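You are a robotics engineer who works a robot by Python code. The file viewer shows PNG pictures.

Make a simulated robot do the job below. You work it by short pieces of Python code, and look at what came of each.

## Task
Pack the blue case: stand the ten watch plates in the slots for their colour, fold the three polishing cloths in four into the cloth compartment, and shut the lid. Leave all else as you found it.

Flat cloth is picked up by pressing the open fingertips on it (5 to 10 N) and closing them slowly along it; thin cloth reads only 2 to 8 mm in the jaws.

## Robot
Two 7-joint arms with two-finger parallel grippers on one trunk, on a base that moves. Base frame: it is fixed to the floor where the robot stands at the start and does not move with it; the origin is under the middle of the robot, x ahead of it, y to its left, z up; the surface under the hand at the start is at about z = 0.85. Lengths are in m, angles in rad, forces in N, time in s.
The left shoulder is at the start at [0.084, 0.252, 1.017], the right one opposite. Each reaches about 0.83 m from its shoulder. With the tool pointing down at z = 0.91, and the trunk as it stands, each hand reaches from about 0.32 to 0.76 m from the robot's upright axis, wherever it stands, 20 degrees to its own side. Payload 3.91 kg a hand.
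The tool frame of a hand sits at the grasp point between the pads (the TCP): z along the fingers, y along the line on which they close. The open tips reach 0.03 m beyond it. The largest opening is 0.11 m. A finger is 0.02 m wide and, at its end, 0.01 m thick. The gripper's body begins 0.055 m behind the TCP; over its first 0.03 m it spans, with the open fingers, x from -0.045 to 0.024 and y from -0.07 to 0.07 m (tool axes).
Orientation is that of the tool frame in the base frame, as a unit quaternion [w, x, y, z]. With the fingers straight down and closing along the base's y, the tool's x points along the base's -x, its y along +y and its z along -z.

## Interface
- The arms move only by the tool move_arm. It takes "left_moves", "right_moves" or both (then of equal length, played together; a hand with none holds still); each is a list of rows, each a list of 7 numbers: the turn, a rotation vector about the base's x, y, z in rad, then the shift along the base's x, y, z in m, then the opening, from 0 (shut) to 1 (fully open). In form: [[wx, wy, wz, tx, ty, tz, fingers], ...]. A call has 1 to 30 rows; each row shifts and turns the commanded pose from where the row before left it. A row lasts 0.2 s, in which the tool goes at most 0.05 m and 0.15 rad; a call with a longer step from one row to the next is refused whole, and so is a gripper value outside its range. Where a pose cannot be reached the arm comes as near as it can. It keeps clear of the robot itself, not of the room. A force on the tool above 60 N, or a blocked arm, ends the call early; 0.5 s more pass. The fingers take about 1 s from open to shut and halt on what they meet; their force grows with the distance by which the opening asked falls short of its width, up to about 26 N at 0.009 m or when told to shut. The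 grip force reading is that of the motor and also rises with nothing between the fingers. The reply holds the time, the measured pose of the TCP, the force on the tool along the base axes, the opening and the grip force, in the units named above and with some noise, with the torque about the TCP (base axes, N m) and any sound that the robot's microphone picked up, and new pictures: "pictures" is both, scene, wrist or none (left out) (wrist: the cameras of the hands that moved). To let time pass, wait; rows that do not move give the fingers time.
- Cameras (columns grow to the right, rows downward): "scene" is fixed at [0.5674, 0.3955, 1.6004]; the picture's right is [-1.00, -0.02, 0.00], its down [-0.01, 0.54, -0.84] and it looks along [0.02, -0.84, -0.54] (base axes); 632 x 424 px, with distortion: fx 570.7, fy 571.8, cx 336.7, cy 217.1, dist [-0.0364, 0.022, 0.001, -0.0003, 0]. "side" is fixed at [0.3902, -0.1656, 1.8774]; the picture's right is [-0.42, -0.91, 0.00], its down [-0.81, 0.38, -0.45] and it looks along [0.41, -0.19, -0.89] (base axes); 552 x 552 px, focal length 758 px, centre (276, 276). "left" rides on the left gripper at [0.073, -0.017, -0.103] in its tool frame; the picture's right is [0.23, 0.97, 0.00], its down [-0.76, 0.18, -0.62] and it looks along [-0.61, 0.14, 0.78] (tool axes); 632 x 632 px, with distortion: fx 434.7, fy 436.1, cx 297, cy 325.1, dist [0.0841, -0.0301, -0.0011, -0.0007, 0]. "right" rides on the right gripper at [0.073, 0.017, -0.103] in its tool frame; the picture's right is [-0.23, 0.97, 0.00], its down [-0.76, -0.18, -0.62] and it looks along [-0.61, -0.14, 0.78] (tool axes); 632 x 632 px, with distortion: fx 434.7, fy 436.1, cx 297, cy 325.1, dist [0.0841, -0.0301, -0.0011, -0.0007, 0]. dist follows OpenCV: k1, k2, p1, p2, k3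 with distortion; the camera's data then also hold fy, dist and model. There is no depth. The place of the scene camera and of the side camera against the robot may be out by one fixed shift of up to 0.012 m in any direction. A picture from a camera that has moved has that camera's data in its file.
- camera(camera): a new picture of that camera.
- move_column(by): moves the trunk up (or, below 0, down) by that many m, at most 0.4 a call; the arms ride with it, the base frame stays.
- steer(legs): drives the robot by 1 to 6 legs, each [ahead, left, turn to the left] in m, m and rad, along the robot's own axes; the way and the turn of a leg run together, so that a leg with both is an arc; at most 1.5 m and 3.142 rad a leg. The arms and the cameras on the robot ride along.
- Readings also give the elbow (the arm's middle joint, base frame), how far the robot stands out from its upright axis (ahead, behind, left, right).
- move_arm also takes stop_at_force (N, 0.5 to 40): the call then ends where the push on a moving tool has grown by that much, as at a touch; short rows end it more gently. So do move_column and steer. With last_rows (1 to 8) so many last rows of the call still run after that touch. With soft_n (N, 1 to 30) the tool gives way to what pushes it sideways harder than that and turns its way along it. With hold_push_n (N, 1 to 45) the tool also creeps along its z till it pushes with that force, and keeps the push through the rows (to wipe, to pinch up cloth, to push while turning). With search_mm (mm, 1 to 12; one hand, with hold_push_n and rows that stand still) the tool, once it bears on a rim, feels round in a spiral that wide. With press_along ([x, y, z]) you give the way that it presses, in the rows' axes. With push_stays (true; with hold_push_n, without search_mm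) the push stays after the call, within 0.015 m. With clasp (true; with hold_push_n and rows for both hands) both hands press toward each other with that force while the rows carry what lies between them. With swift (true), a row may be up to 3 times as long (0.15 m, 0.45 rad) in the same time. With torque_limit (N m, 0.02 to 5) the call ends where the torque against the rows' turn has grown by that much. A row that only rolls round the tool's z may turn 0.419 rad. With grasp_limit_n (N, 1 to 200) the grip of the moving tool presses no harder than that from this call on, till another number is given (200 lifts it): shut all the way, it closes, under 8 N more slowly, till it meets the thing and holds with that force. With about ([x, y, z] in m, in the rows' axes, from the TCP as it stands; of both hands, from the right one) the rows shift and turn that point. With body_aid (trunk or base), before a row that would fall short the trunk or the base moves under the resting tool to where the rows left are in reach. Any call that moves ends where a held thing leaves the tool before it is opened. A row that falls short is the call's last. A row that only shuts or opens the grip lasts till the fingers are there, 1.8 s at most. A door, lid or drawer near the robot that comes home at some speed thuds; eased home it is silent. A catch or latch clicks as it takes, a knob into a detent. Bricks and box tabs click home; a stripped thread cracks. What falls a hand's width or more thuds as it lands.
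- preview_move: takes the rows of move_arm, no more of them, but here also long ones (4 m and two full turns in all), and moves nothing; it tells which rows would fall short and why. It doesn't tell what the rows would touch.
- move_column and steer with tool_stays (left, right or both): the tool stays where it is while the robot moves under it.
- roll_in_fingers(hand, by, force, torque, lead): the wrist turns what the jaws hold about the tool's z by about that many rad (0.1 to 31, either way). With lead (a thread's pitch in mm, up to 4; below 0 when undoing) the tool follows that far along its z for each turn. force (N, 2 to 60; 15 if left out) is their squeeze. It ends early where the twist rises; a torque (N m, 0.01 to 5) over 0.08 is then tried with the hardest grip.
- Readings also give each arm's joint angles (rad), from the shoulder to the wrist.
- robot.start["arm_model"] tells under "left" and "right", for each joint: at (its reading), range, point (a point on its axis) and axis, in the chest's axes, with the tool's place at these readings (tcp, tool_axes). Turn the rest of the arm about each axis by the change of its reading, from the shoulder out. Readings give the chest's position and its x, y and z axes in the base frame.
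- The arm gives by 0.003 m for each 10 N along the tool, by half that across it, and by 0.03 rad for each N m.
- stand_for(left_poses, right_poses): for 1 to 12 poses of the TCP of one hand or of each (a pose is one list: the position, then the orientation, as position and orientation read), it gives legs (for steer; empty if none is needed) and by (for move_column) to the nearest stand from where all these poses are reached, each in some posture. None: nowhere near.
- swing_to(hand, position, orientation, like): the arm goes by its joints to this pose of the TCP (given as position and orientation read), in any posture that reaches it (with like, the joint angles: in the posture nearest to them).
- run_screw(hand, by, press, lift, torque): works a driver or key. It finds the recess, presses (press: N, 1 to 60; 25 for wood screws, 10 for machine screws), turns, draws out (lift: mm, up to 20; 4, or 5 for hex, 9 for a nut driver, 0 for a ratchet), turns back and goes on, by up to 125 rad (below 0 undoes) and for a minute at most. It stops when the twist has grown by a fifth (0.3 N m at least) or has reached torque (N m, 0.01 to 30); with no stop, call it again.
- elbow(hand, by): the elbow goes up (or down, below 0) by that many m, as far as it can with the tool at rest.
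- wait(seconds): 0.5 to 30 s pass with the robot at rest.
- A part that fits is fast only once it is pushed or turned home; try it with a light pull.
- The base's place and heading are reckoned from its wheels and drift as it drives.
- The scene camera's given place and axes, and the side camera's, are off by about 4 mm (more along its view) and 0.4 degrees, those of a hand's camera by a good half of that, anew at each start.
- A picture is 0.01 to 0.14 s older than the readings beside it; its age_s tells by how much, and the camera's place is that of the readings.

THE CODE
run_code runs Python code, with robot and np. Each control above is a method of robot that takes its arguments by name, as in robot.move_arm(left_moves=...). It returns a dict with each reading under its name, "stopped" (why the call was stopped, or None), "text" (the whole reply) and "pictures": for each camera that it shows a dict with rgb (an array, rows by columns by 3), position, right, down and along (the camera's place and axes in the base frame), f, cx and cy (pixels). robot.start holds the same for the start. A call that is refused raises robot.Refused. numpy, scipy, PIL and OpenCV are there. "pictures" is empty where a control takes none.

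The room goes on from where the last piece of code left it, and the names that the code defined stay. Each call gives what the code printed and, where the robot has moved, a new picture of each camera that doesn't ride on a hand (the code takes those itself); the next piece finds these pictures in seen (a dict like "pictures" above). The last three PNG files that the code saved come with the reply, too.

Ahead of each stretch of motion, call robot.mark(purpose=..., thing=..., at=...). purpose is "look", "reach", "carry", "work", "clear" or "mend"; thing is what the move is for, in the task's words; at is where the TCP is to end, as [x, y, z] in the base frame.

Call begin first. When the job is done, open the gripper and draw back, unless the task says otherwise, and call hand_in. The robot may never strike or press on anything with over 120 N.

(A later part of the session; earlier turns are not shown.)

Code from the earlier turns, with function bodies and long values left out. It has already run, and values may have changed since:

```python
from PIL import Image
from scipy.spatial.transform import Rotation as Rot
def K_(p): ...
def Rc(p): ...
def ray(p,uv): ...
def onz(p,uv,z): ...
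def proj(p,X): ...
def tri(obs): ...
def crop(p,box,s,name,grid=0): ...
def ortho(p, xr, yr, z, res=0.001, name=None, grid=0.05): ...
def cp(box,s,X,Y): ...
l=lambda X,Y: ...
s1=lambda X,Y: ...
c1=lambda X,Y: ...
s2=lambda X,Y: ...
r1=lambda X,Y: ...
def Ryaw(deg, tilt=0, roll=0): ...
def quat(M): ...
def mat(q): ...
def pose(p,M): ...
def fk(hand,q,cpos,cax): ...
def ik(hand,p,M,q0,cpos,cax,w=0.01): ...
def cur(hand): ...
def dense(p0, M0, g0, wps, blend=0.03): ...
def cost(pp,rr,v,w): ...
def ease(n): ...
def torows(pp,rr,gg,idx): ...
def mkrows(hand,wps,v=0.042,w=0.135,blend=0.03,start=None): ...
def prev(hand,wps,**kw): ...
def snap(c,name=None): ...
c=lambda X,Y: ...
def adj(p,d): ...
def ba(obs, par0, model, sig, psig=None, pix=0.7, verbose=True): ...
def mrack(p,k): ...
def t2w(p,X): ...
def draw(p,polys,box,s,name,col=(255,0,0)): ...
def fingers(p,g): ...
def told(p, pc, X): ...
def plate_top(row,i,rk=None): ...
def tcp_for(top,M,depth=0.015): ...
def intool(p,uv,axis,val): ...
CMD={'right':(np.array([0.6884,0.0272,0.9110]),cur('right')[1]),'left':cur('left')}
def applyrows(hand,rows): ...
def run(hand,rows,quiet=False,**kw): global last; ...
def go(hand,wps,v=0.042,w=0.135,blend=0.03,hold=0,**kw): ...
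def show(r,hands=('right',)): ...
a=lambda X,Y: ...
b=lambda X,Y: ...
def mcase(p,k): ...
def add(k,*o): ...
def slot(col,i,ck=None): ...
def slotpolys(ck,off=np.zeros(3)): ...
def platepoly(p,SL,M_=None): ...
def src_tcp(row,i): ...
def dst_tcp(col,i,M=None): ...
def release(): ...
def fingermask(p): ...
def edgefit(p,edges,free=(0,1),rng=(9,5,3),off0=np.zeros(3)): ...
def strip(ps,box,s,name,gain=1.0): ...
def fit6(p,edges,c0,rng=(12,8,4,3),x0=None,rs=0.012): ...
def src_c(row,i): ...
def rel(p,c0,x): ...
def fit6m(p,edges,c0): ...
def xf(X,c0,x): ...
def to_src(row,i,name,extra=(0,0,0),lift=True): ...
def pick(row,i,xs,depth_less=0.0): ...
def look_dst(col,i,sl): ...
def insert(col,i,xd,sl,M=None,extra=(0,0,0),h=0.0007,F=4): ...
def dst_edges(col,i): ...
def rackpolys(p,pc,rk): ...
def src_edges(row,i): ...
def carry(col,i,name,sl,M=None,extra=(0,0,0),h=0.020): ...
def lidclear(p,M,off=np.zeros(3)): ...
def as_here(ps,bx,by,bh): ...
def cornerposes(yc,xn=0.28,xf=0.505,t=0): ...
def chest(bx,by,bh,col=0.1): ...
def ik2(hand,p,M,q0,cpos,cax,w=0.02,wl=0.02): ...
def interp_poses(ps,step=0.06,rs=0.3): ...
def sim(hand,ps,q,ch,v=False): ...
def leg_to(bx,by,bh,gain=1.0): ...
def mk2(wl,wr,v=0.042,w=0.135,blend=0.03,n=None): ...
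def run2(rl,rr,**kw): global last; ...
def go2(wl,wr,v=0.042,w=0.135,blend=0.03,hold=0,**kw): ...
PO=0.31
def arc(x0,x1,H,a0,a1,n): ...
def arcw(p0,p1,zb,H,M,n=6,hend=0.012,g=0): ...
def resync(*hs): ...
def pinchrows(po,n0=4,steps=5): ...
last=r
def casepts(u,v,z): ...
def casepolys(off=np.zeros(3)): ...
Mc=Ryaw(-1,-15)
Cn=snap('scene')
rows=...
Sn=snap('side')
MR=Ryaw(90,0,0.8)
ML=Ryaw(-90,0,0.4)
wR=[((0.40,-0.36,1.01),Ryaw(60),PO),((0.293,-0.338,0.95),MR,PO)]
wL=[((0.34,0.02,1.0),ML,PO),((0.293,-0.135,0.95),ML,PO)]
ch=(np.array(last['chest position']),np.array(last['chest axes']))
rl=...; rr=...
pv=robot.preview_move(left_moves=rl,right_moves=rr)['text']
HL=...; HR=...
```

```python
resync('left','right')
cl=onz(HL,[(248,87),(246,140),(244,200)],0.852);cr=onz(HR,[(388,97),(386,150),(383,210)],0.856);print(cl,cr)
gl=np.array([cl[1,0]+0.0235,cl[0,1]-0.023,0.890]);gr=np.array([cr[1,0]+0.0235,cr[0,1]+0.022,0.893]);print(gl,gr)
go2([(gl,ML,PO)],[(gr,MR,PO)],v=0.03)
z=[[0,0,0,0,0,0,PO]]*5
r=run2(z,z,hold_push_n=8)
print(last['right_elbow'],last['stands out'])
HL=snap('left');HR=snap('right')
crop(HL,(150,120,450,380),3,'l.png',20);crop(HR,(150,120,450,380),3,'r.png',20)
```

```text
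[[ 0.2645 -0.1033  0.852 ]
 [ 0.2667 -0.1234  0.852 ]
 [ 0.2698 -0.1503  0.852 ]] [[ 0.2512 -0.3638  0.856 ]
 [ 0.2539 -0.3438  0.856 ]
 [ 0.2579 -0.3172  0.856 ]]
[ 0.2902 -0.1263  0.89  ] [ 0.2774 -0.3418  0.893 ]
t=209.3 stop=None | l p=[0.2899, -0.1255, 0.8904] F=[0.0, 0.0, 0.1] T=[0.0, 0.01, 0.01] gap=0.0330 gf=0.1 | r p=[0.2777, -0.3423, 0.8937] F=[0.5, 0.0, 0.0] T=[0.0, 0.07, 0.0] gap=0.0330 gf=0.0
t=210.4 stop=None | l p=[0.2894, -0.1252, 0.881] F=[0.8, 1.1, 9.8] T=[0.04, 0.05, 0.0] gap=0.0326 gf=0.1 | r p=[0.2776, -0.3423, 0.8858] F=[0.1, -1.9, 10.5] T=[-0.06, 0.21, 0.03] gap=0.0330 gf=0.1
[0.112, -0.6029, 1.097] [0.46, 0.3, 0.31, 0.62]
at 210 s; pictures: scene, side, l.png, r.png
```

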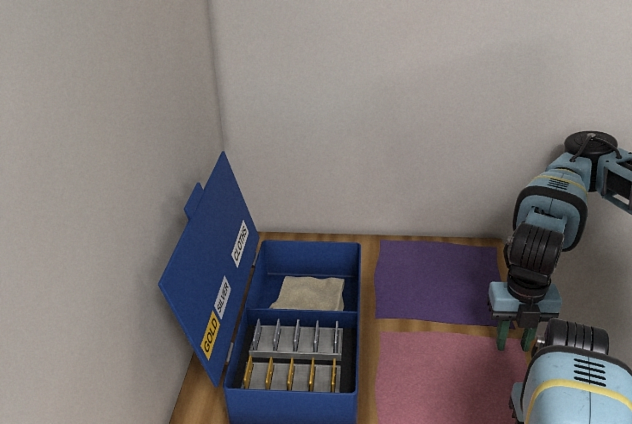

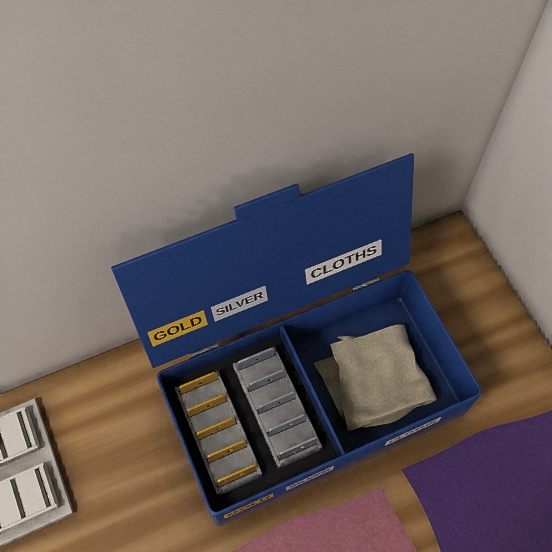

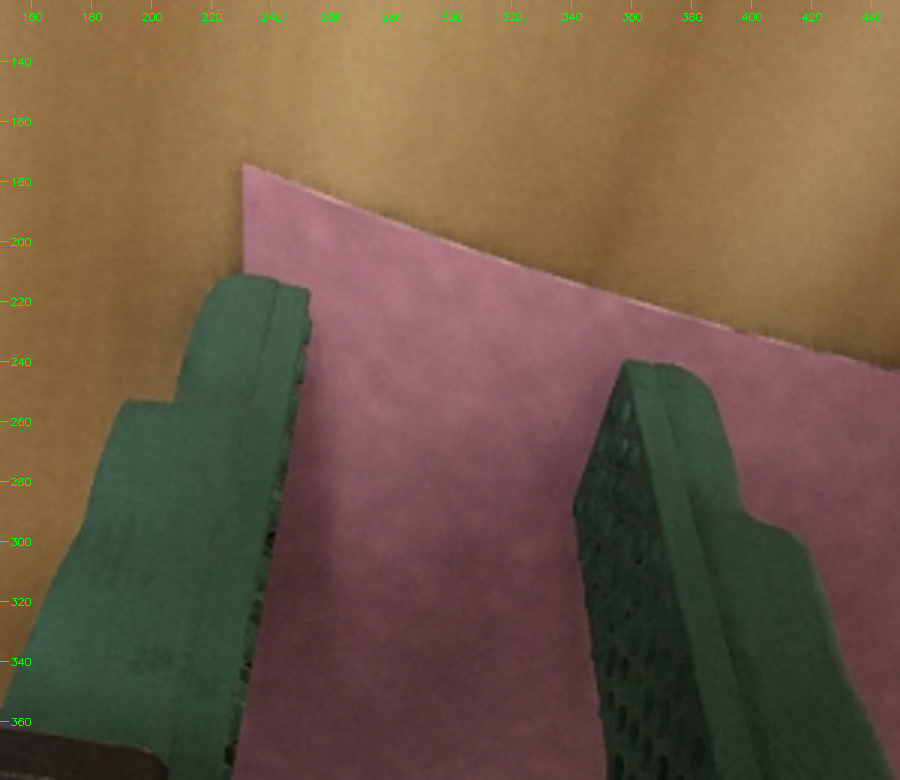

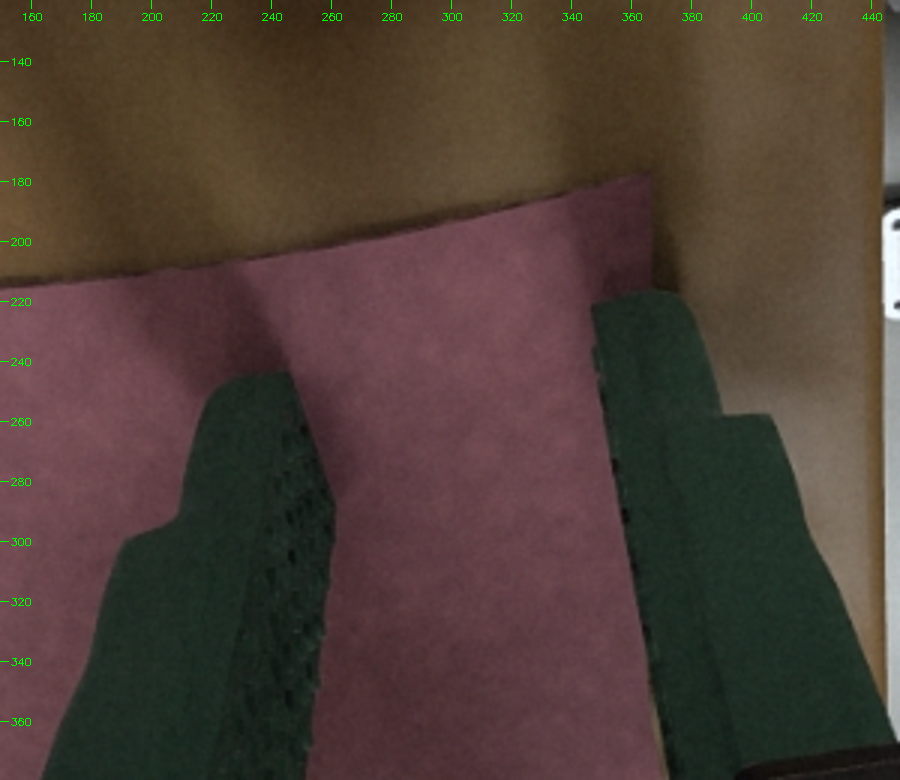

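```python
gs=[0.24,0.16,0.08,0.0]
rl=[[0,0.002,0,0,0,0,PO]]+[[0,0,0,0,0,0,g] for g in gs]
rr=[[0,0.006,0,0,0,0,PO]]+[[0,0,0,0,0,0,g] for g in gs]
r=run2(rl,rr,hold_push_n=8)
HL=snap('left');HR=snap('right')
Image.fromarray(np.hstack([HL['rgb'][120:380,150:450],HR['rgb'][120:380,150:450]])).resize((1200,520),Image.BICUBIC).save('a.png')
if r['left_finger_gap']>0.0015 and r['right_finger_gap']>0.0015:
    for h in('left','right'): CMD[h]=(cur(h)[0]-[0,0,0.0025],CMD[h][1])
    ZL,ZR=0.8815,0.8865
    robot.mark(purpose='work',thing='pink polishing cloth',at=[0.465,-0.345,0.905])
    go2([((0.305,-0.127,ZL+0.025),ML,0),((0.398,-0.133,ZL+0.083),ML,0)],[((0.292,-0.341,ZR+0.025),MR,0),((0.385,-0.346,ZR+0.083),MR,0)],v=0.024,blend=0.015,hold=1)
    HL=snap('left','l.png');HR=snap('right','r.png')
```

```text
t=217.1 stop=None | l p=[0.29, -0.1259, 0.881] F=[0.1, -1.4, 9.7] T=[-0.08, 0.01, 0.02] gap=0.0026 gf=16.3 | r p=[0.2778, -0.3416, 0.8857] F=[0.5, 1.2, 6.4] T=[0.02, 0.02, 0.01] gap=0.0051 gf=1.6
t=219.6 stop=None | l p=[0.3978, -0.1323, 0.9627] F=[0.0, -0.2, -0.1] T=[-0.05, 0.01, 0.02] gap=0.0026 gf=16.2 | r p=[0.3844, -0.3463, 0.9684] F=[0.4, 0.5, 0.0] T=[0.02, 0.06, 0.0] gap=0.0026 gf=25.9
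at 220 s; pictures: scene, side, a.png, l.png, r.png
```

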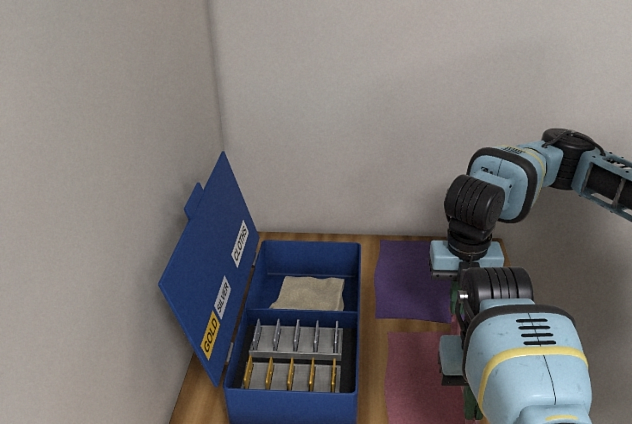

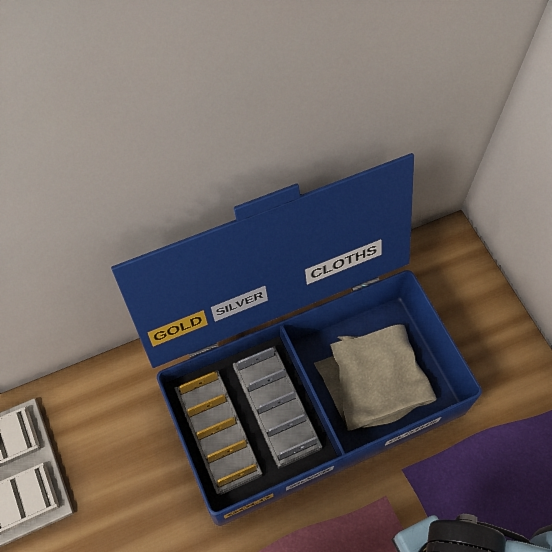

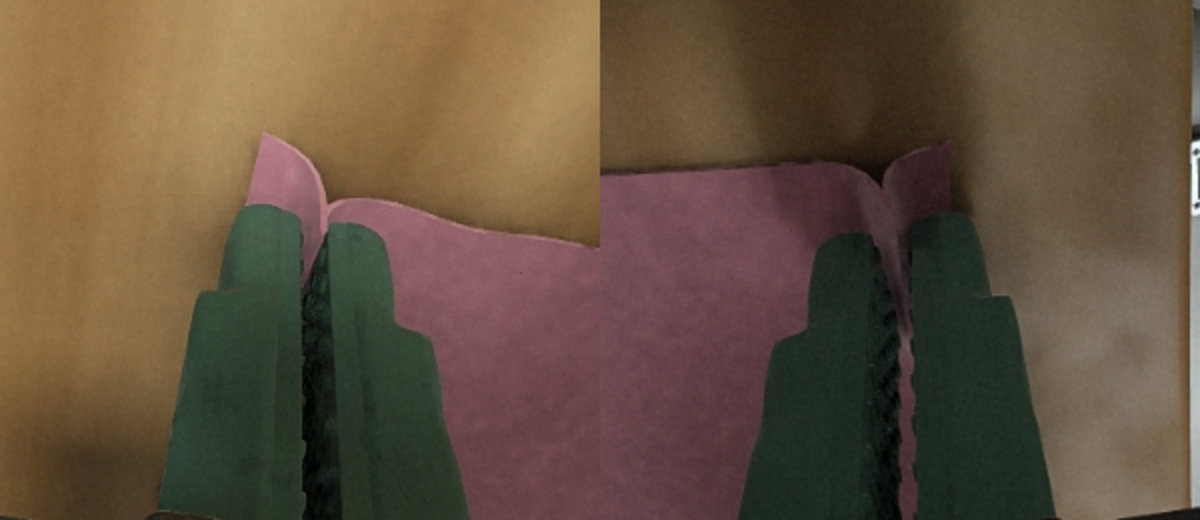

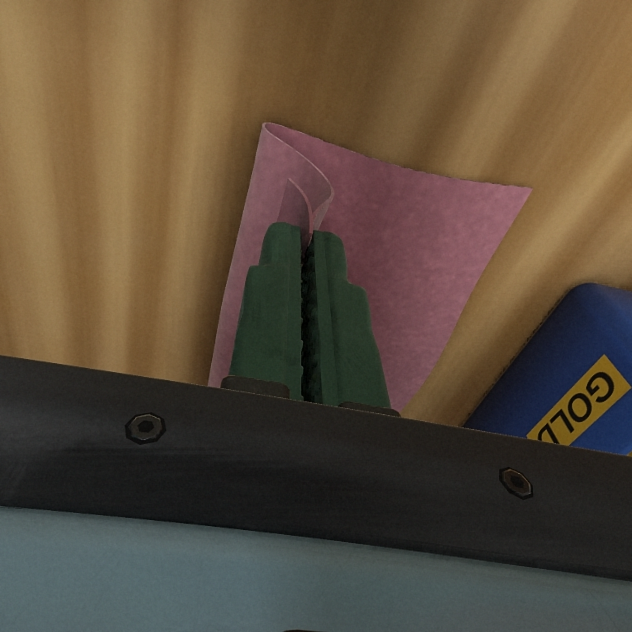

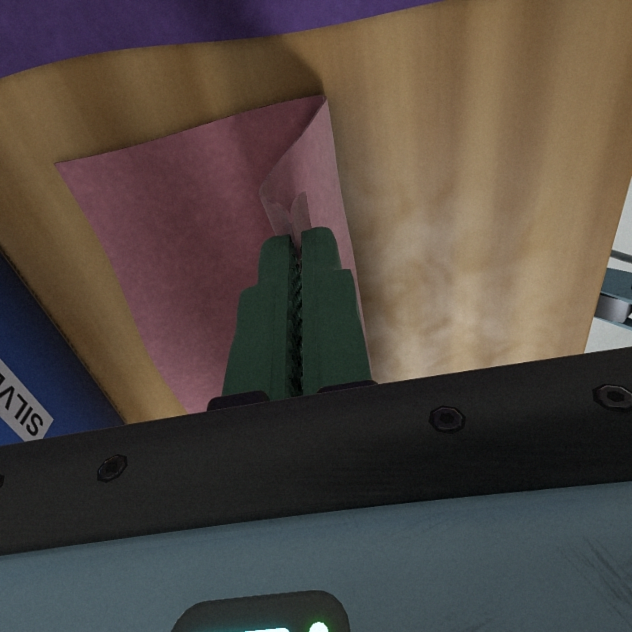

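```python
ZTL,ZTR=ZL-0.03,ZR-0.03
print('L corner',onz(HL,[(533,188)],ZTL),'fold',onz(HL,[(262,126),(208,385)],ZTL+0.007),'case foot',onz(HL,[(566,293),(465,425)],ZTL))
print('R corner',onz(HR,[(55,163)],ZTR),'fold',onz(HR,[(328,99),(372,378)],ZTR+0.007),'case foot',onz(HR,[(3,250),(125,422)],ZTR))
```

```text
L corner [[ 0.512  -0.1156  0.8515]] fold [[ 0.3767 -0.1153  0.8585]
 [ 0.3699 -0.2868  0.8585]] case foot [[ 0.5647 -0.1671  0.8515]
 [ 0.5642 -0.2909  0.8515]]
R corner [[ 0.499  -0.3746  0.8565]] fold [[ 0.3661 -0.3755  0.8635]
 [ 0.3676 -0.2043  0.8635]] case foot [[ 0.5527 -0.3385  0.8565]
 [ 0.5564 -0.1903  0.8565]]
at 220 s; pictures: none, as the robot has not moved
```

```python
go2([((0.469,-0.139,ZL+0.021),ML,0)],[((0.456,-0.352,ZR+0.021),MR,0)],v=0.022,hold=1)
HL=snap('left','l.png');HR=snap('right','r.png')
```

```text
t=221.2 stop=None | l p=[0.4685, -0.1386, 0.901] F=[0.0, -0.6, 0.0] T=[-0.08, 0.02, 0.01] gap=0.0026 gf=16.0 | r p=[0.4557, -0.3523, 0.9057] F=[0.5, 1.2, 0.1] T=[0.01, 0.06, 0.0] gap=0.0026 gf=26.3
at 221 s; pictures: scene, side, l.png, r.png
```

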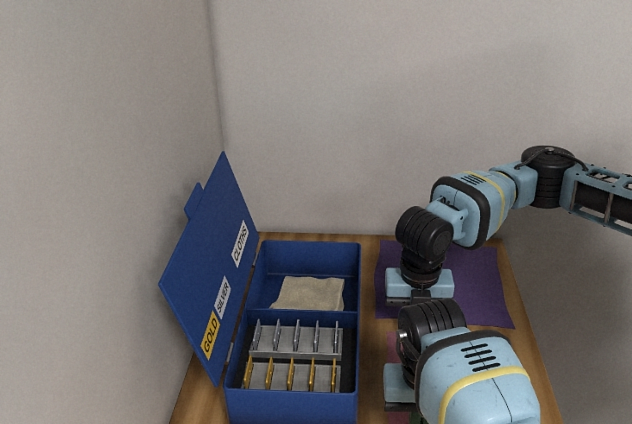

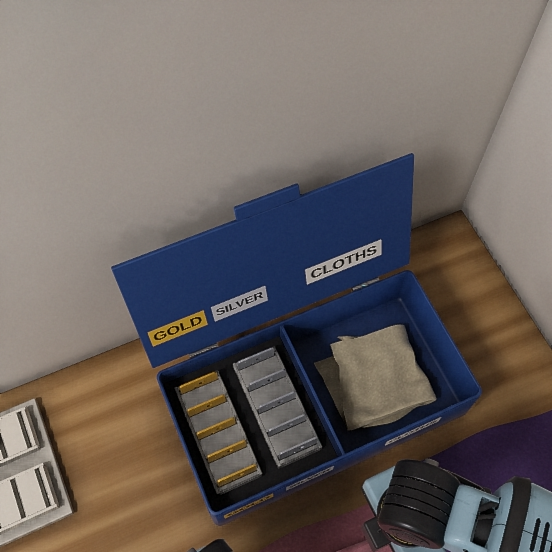

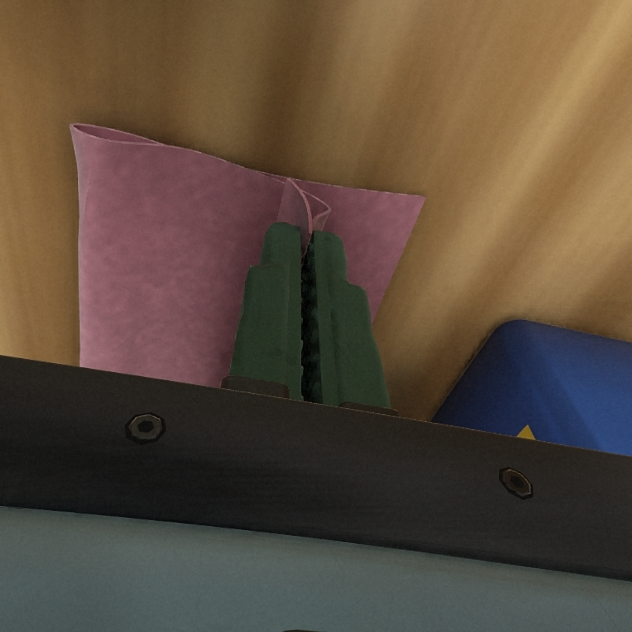

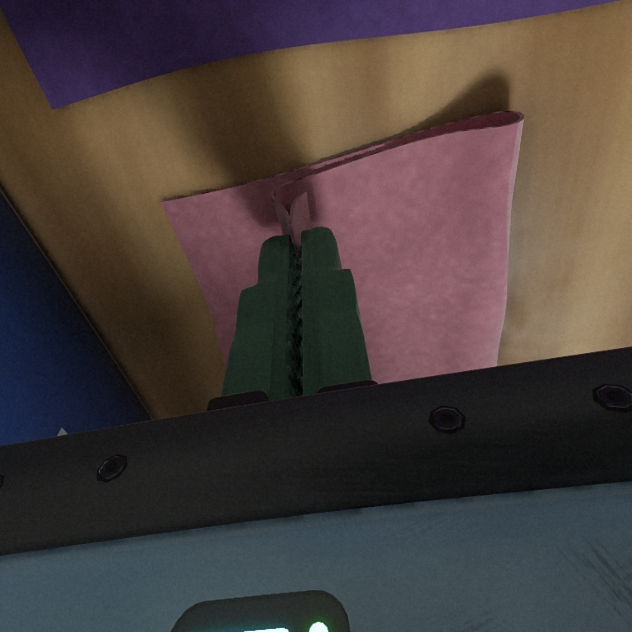

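```python
robot.mark(purpose='clear',thing='pink polishing cloth',at=[0.48,-0.352,0.98])
rows=[[0,0,0,0.005,0,-0.007,0],[0,0,0,0.001,0,-0.001,0],[0,0,0,0.004,0,0,0.2],[0,0,0,0.012,0,0,0.22],[0,0,0,0.014,0,0,0.22],[0,0,0,0.012,0,0.004,0.22],[0,0,0,0.0,0,0.025,0.22],[0,0,0,-0.018,0,0.035,0.3],[0,0,0,-0.018,0,0.02,0.31],[0,0,0,0,0,0,0.31]]
run2(rows,rows)
HL=snap('left');HR=snap('right','r.png')
a_=ortho(HL,(0.33,0.58),(-0.42,-0.07),ZTL+0.002,0.0004,'a.png');b_=ortho(HR,(0.33,0.58),(-0.42,-0.07),ZTR+0.002,0.0004,'b.png')
```

```text
t=223.6 stop=None | l p=[0.4811, -0.1378, 0.9769] F=[0.4, 0.3, -0.1] T=[-0.04, 0.05, 0.0] gap=0.0342 gf=0.1 | r p=[0.4681, -0.3532, 0.9815] F=[0.4, 0.0, -0.2] T=[0.0, 0.06, 0.0] gap=0.0333 gf=0.0
at 224 s; pictures: scene, side, r.png, a.png, b.png
```

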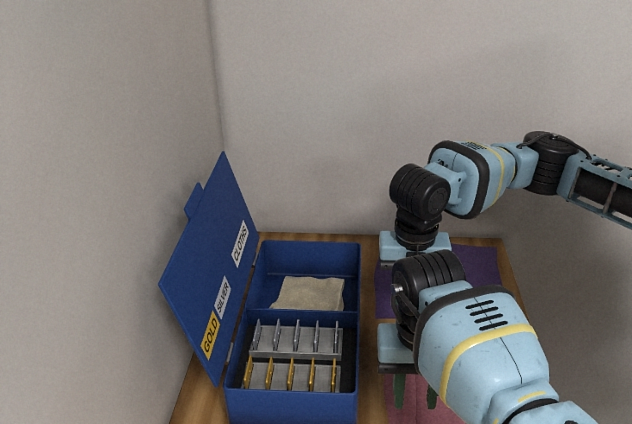

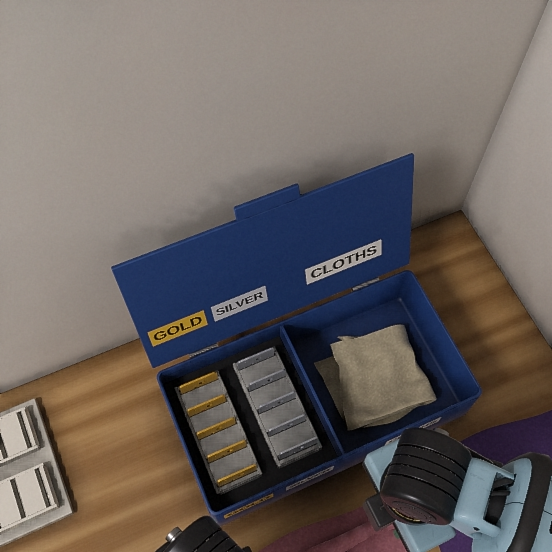

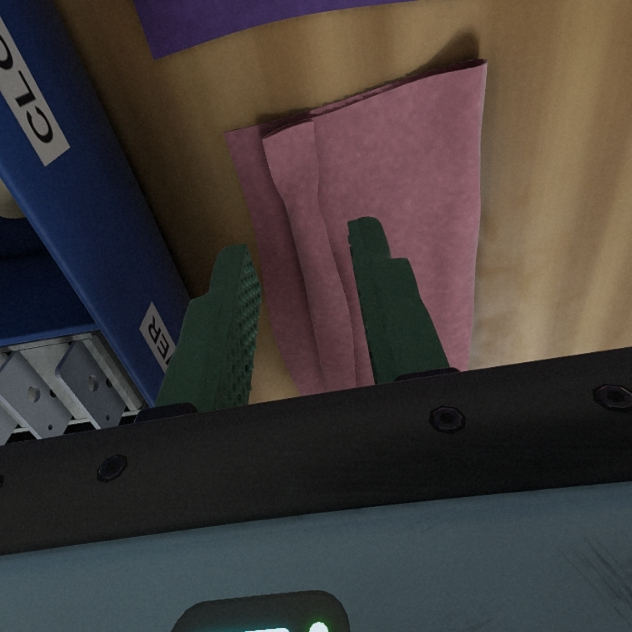

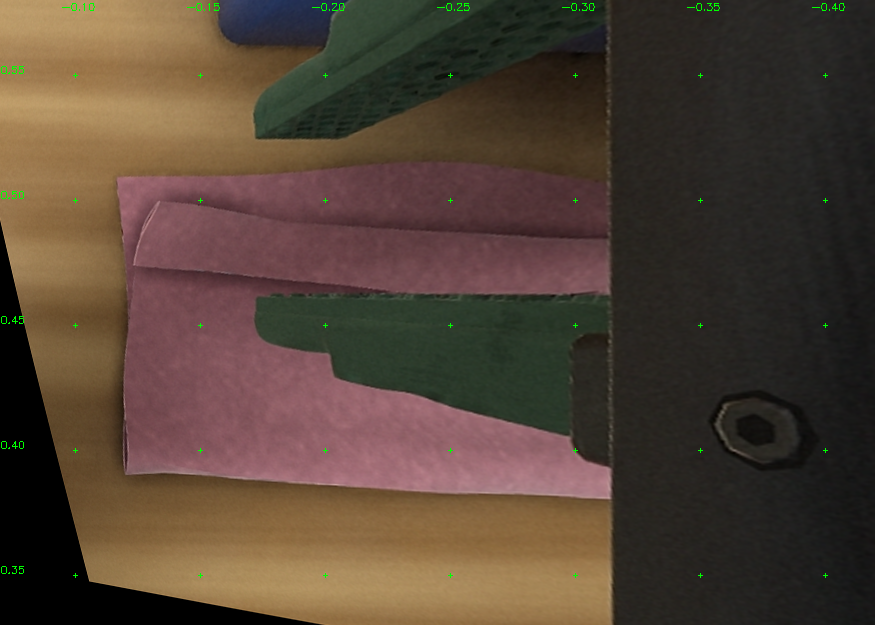

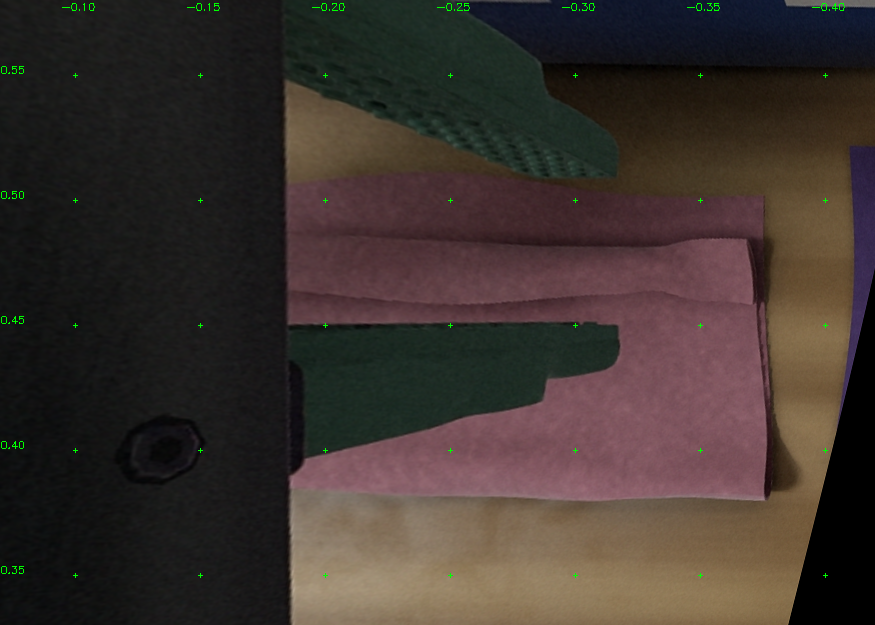

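```python
def gain(p,g): 
    q=dict(p); q['rgb']=np.clip(p['rgb'].astype(float)*g,0,255).astype('u1'); return q
crop(gain(HR,1.6),(210,80,380,220),6,'a.png',10)
crop(gain(HL,1.5),(210,80,420,220),5,'b.png',10)
Sn=snap('side');crop(gain(Sn,1.6),(220,480,420,552),5,'c.png',10)
```

```text
at 224 s; pictures: a.png, b.png, c.png
```

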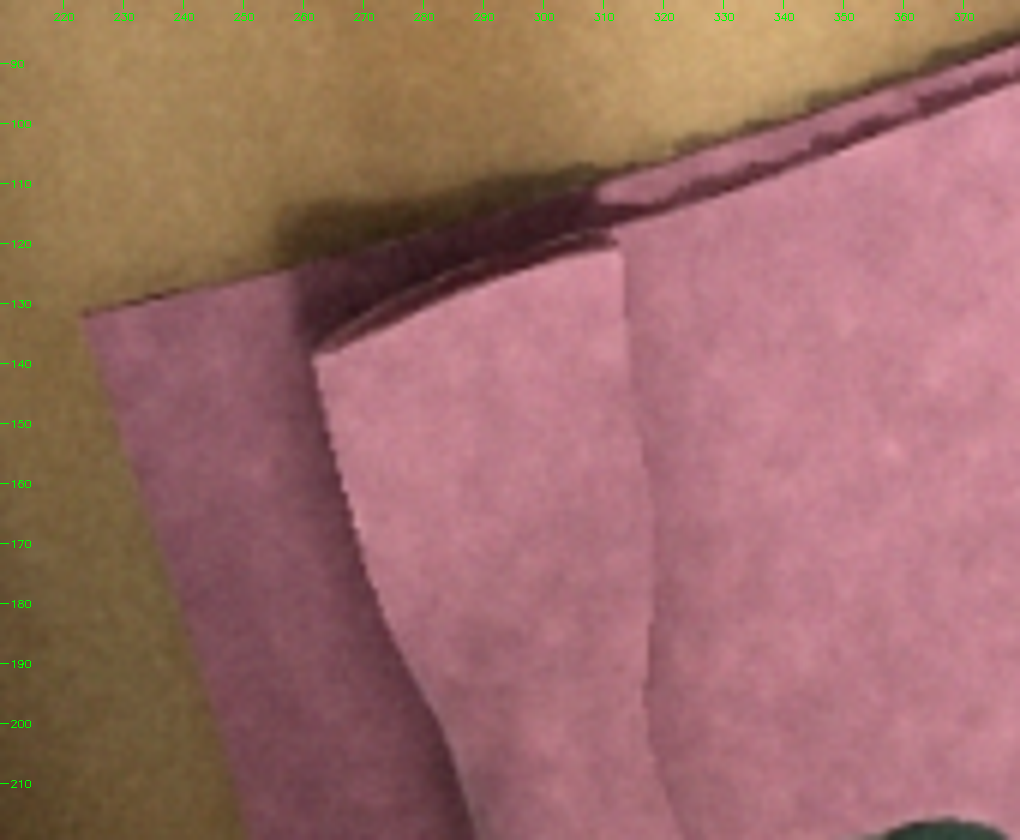

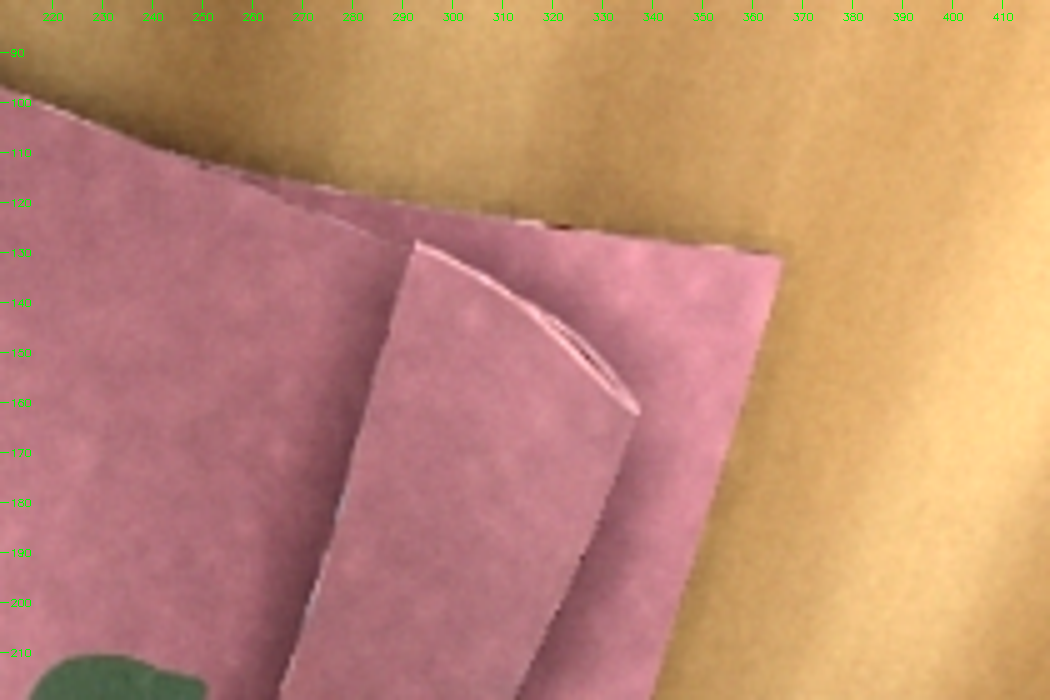

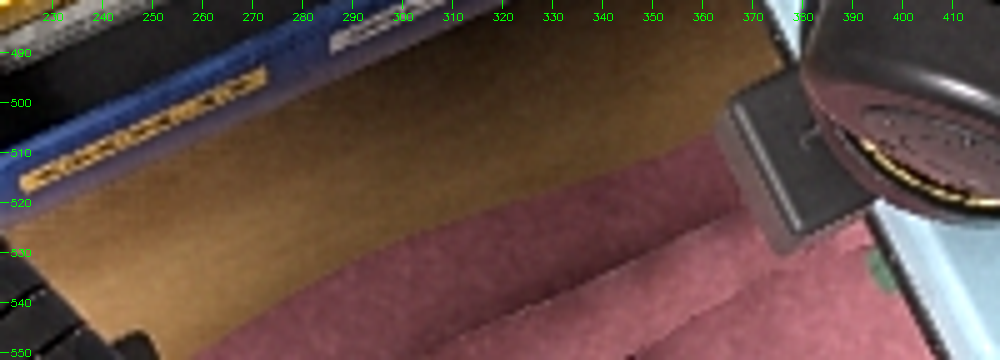

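```python
resync('left','right')
robot.mark(purpose='mend',thing='pink polishing cloth',at=[0.444,-0.352,0.888])
MLs=Rot.from_rotvec([0,-0.013,0]).as_matrix()@ML; MRs=Rot.from_rotvec([0,-0.012,0]).as_matrix()@MR
go2([((0.453,-0.141,0.92),MLs,PO),((0.455,-0.141,0.891),MLs,PO)],[((0.442,-0.353,0.925),MRs,PO),((0.444,-0.353,0.896),MRs,PO)],v=0.028)
z=[[0,0,0,0,0,0,PO]]*5
r=run2(z,z,hold_push_n=6)
HL=snap('left');HR=snap('right')
crop(gain(HL,1.4),(150,120,450,380),3,'l.png',20);crop(gain(HR,1.5),(150,120,450,380),3,'r.png',20)
```

```text
t=225.0 stop=None | l p=[0.4539, -0.1414, 0.8907] F=[0.3, 0.2, 0.0] T=[-0.02, 0.05, 0.01] gap=0.0342 gf=0.1 | r p=[0.4437, -0.3528, 0.8967] F=[0.5, 0.0, -0.2] T=[0.01, 0.07, 0.01] gap=0.0333 gf=0.0
t=226.3 stop=None | l p=[0.4546, -0.1417, 0.8821] F=[0.4, -0.1, 6.2] T=[0.02, -0.04, 0.0] gap=0.0342 gf=0.7 | r p=[0.4439, -0.3528, 0.8892] F=[0.4, -0.4, 6.0] T=[-0.09, 0.03, 0.01] gap=0.0333 gf=0.1
at 226 s; pictures: scene, side, l.png, r.png
```

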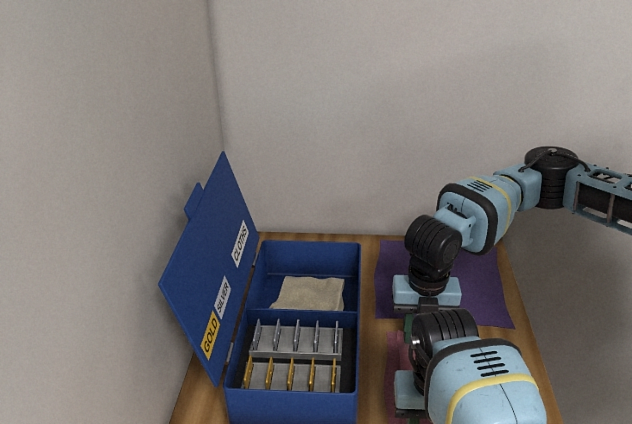

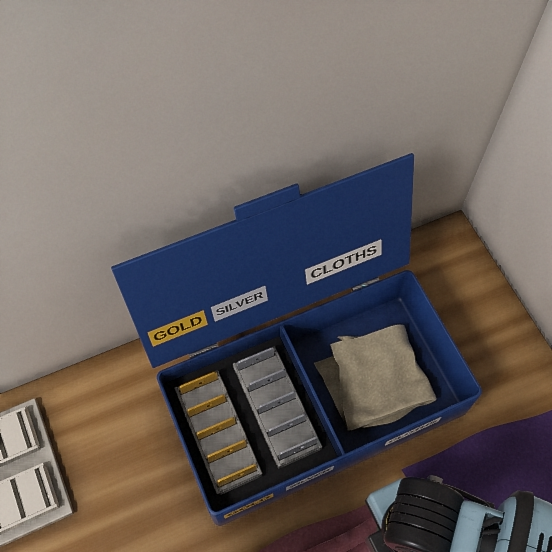

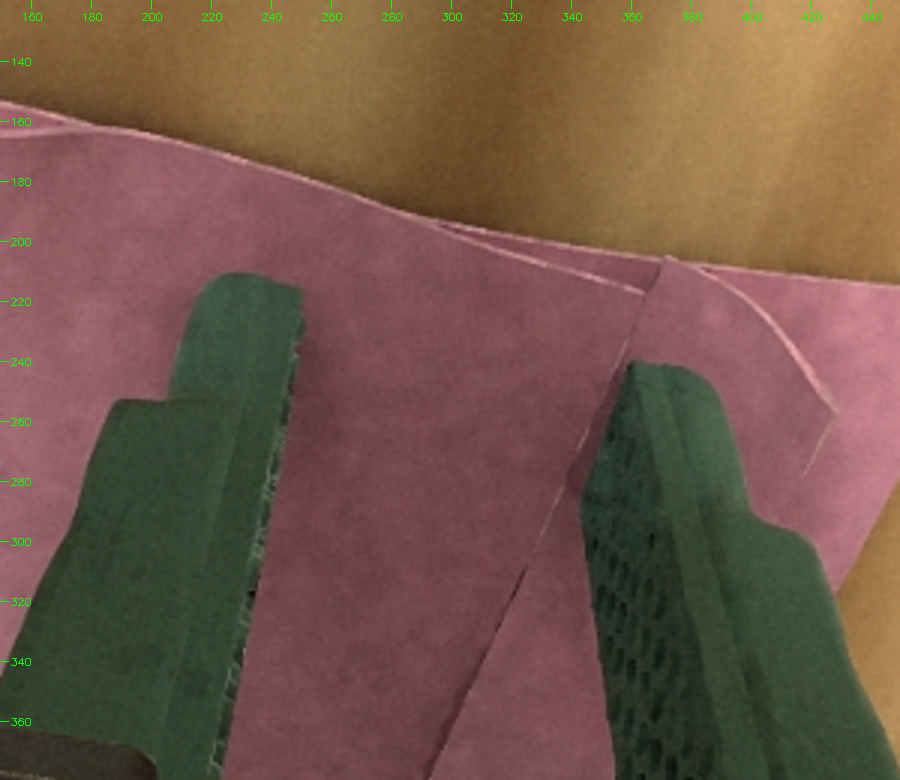

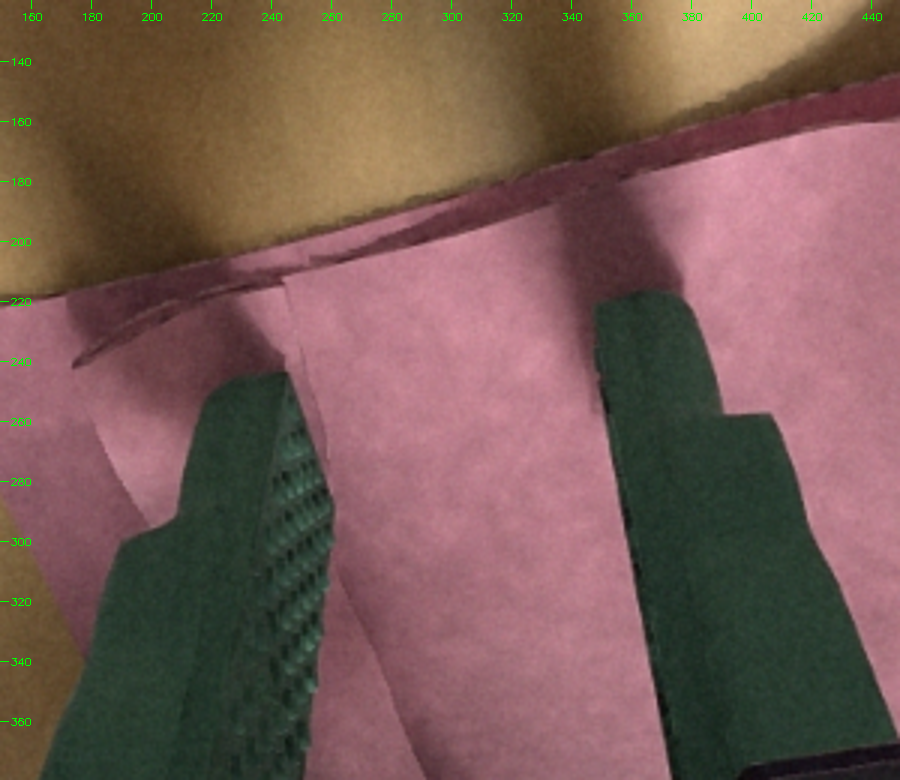

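```python
import inspect
pl=snap('left');pr=snap('right');ps=snap('side')
Image.fromarray(np.hstack([pl['rgb'],pr['rgb']])).save('a.png')
ortho(ps,(0.2,0.85),(-0.72,0.0),0.857,res=0.0008,name='b.png')
pc=snap('scene','c.png')
```

```text
at 226 s; pictures: a.png, b.png, c.png
```

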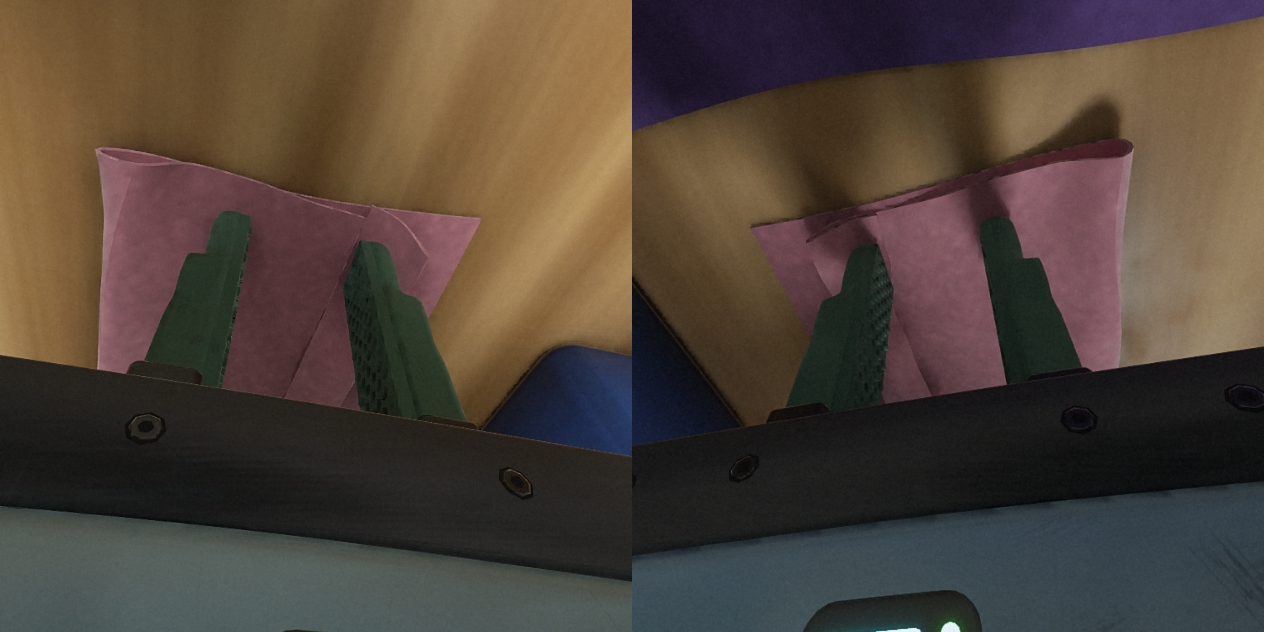

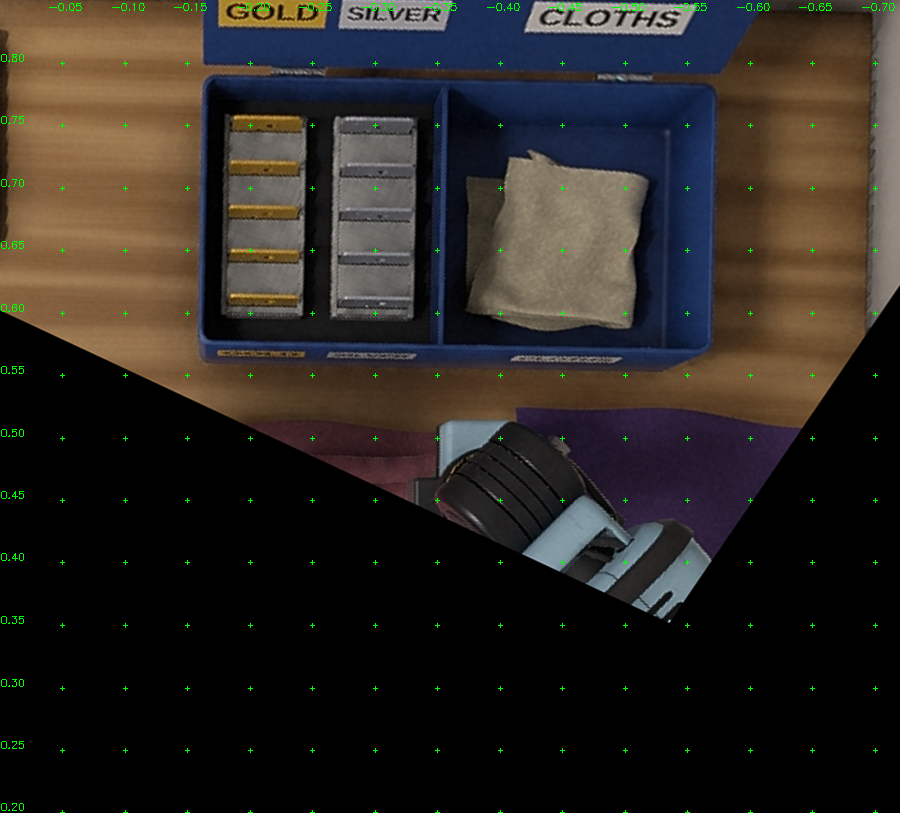

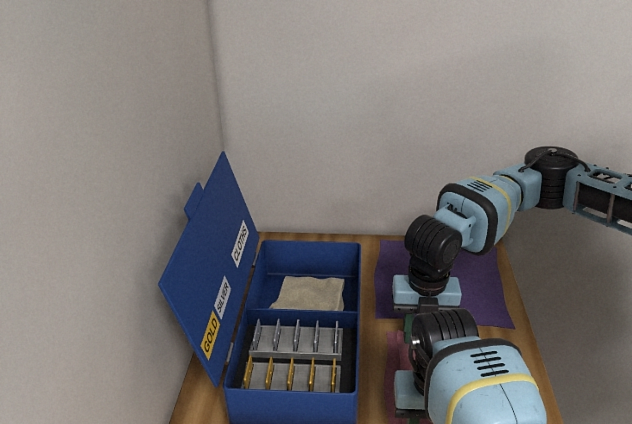

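```python
robot.mark(purpose='mend',thing='hem of the pink polishing cloth',at=[0.469,-0.353,0.888])
n=10
rl=[[0,-0.004,0,0,0,0,0.31]];rr=[[0,-0.001,0,0,0,0,0.31]]
for i in range(n):
    g=0.31+0.045*(i+1)
    rl.append([0,0.0010,0,0.0025,0,0,g]); rr.append([0,0.0009,0,0.0025,0,0,g])
rl+=[[0,0,0,0,0,0,0.76]]*2; rr+=[[0,0,0,0,0,0,0.76]]*2
r=run2(rl,rr,hold_push_n=6)
pl=snap('left');pr=snap('right')
Image.fromarray(np.hstack([pl['rgb'],pr['rgb']])).save('a.png')
```

```text
t=229.6 stop=None | l p=[0.479, -0.1416, 0.8815] F=[-1.3, 0.1, 5.5] T=[0.02, 0.19, 0.0] gap=0.0838 gf=0.4 | r p=[0.4686, -0.3521, 0.8891] F=[1.4, 0.1, 6.2] T=[-0.09, 0.32, 0.02] gap=0.0832 gf=0.1
at 230 s; pictures: scene, side, a.png
```

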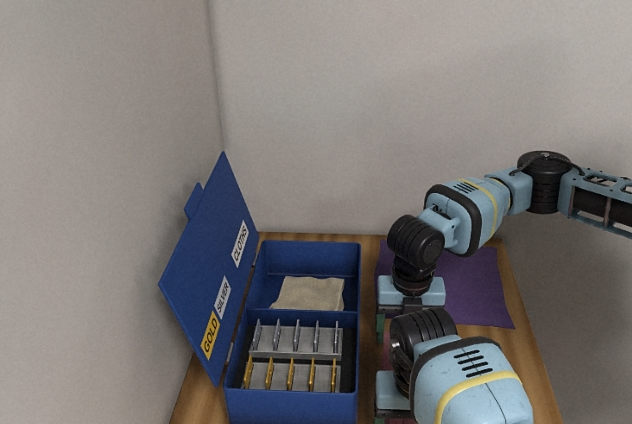

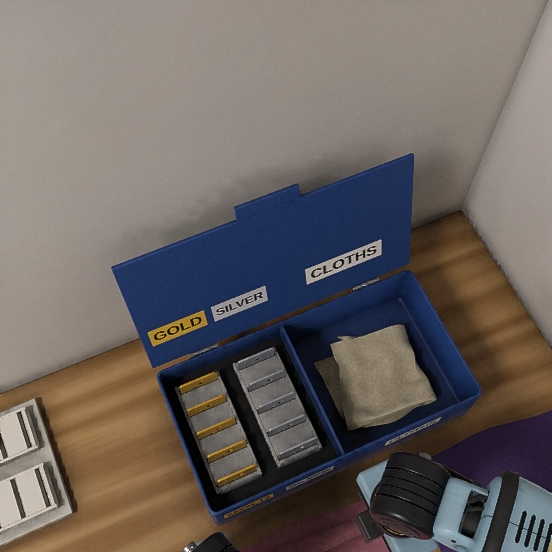

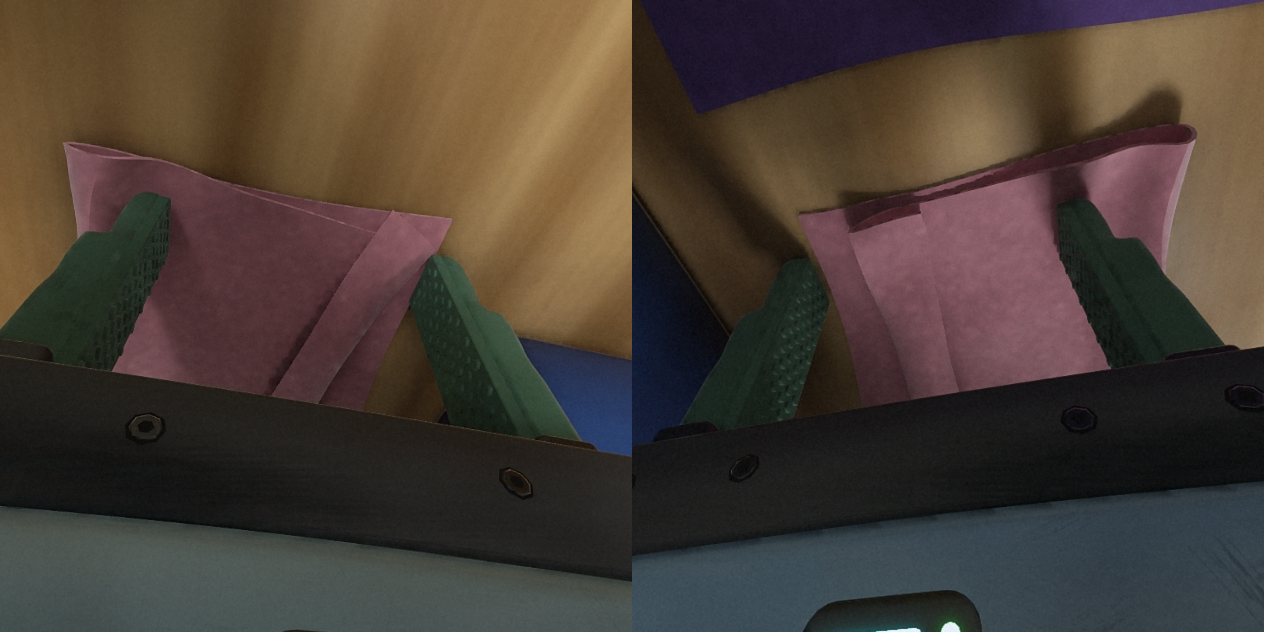

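```python
a=ortho(pl,(0.36,0.56),(-0.26,-0.08),0.856,res=0.0003,grid=0.02)
b=ortho(pr,(0.36,0.56),(-0.41,-0.23),0.861,res=0.0003,grid=0.02)
Image.fromarray(np.hstack([a,b])).save('a.png')
crop(pl,(220,150,480,410),4,'b.png');crop(pr,(140,150,400,410),4,'c.png')
```

```text
at 230 s; pictures: a.png, b.png, c.png
```

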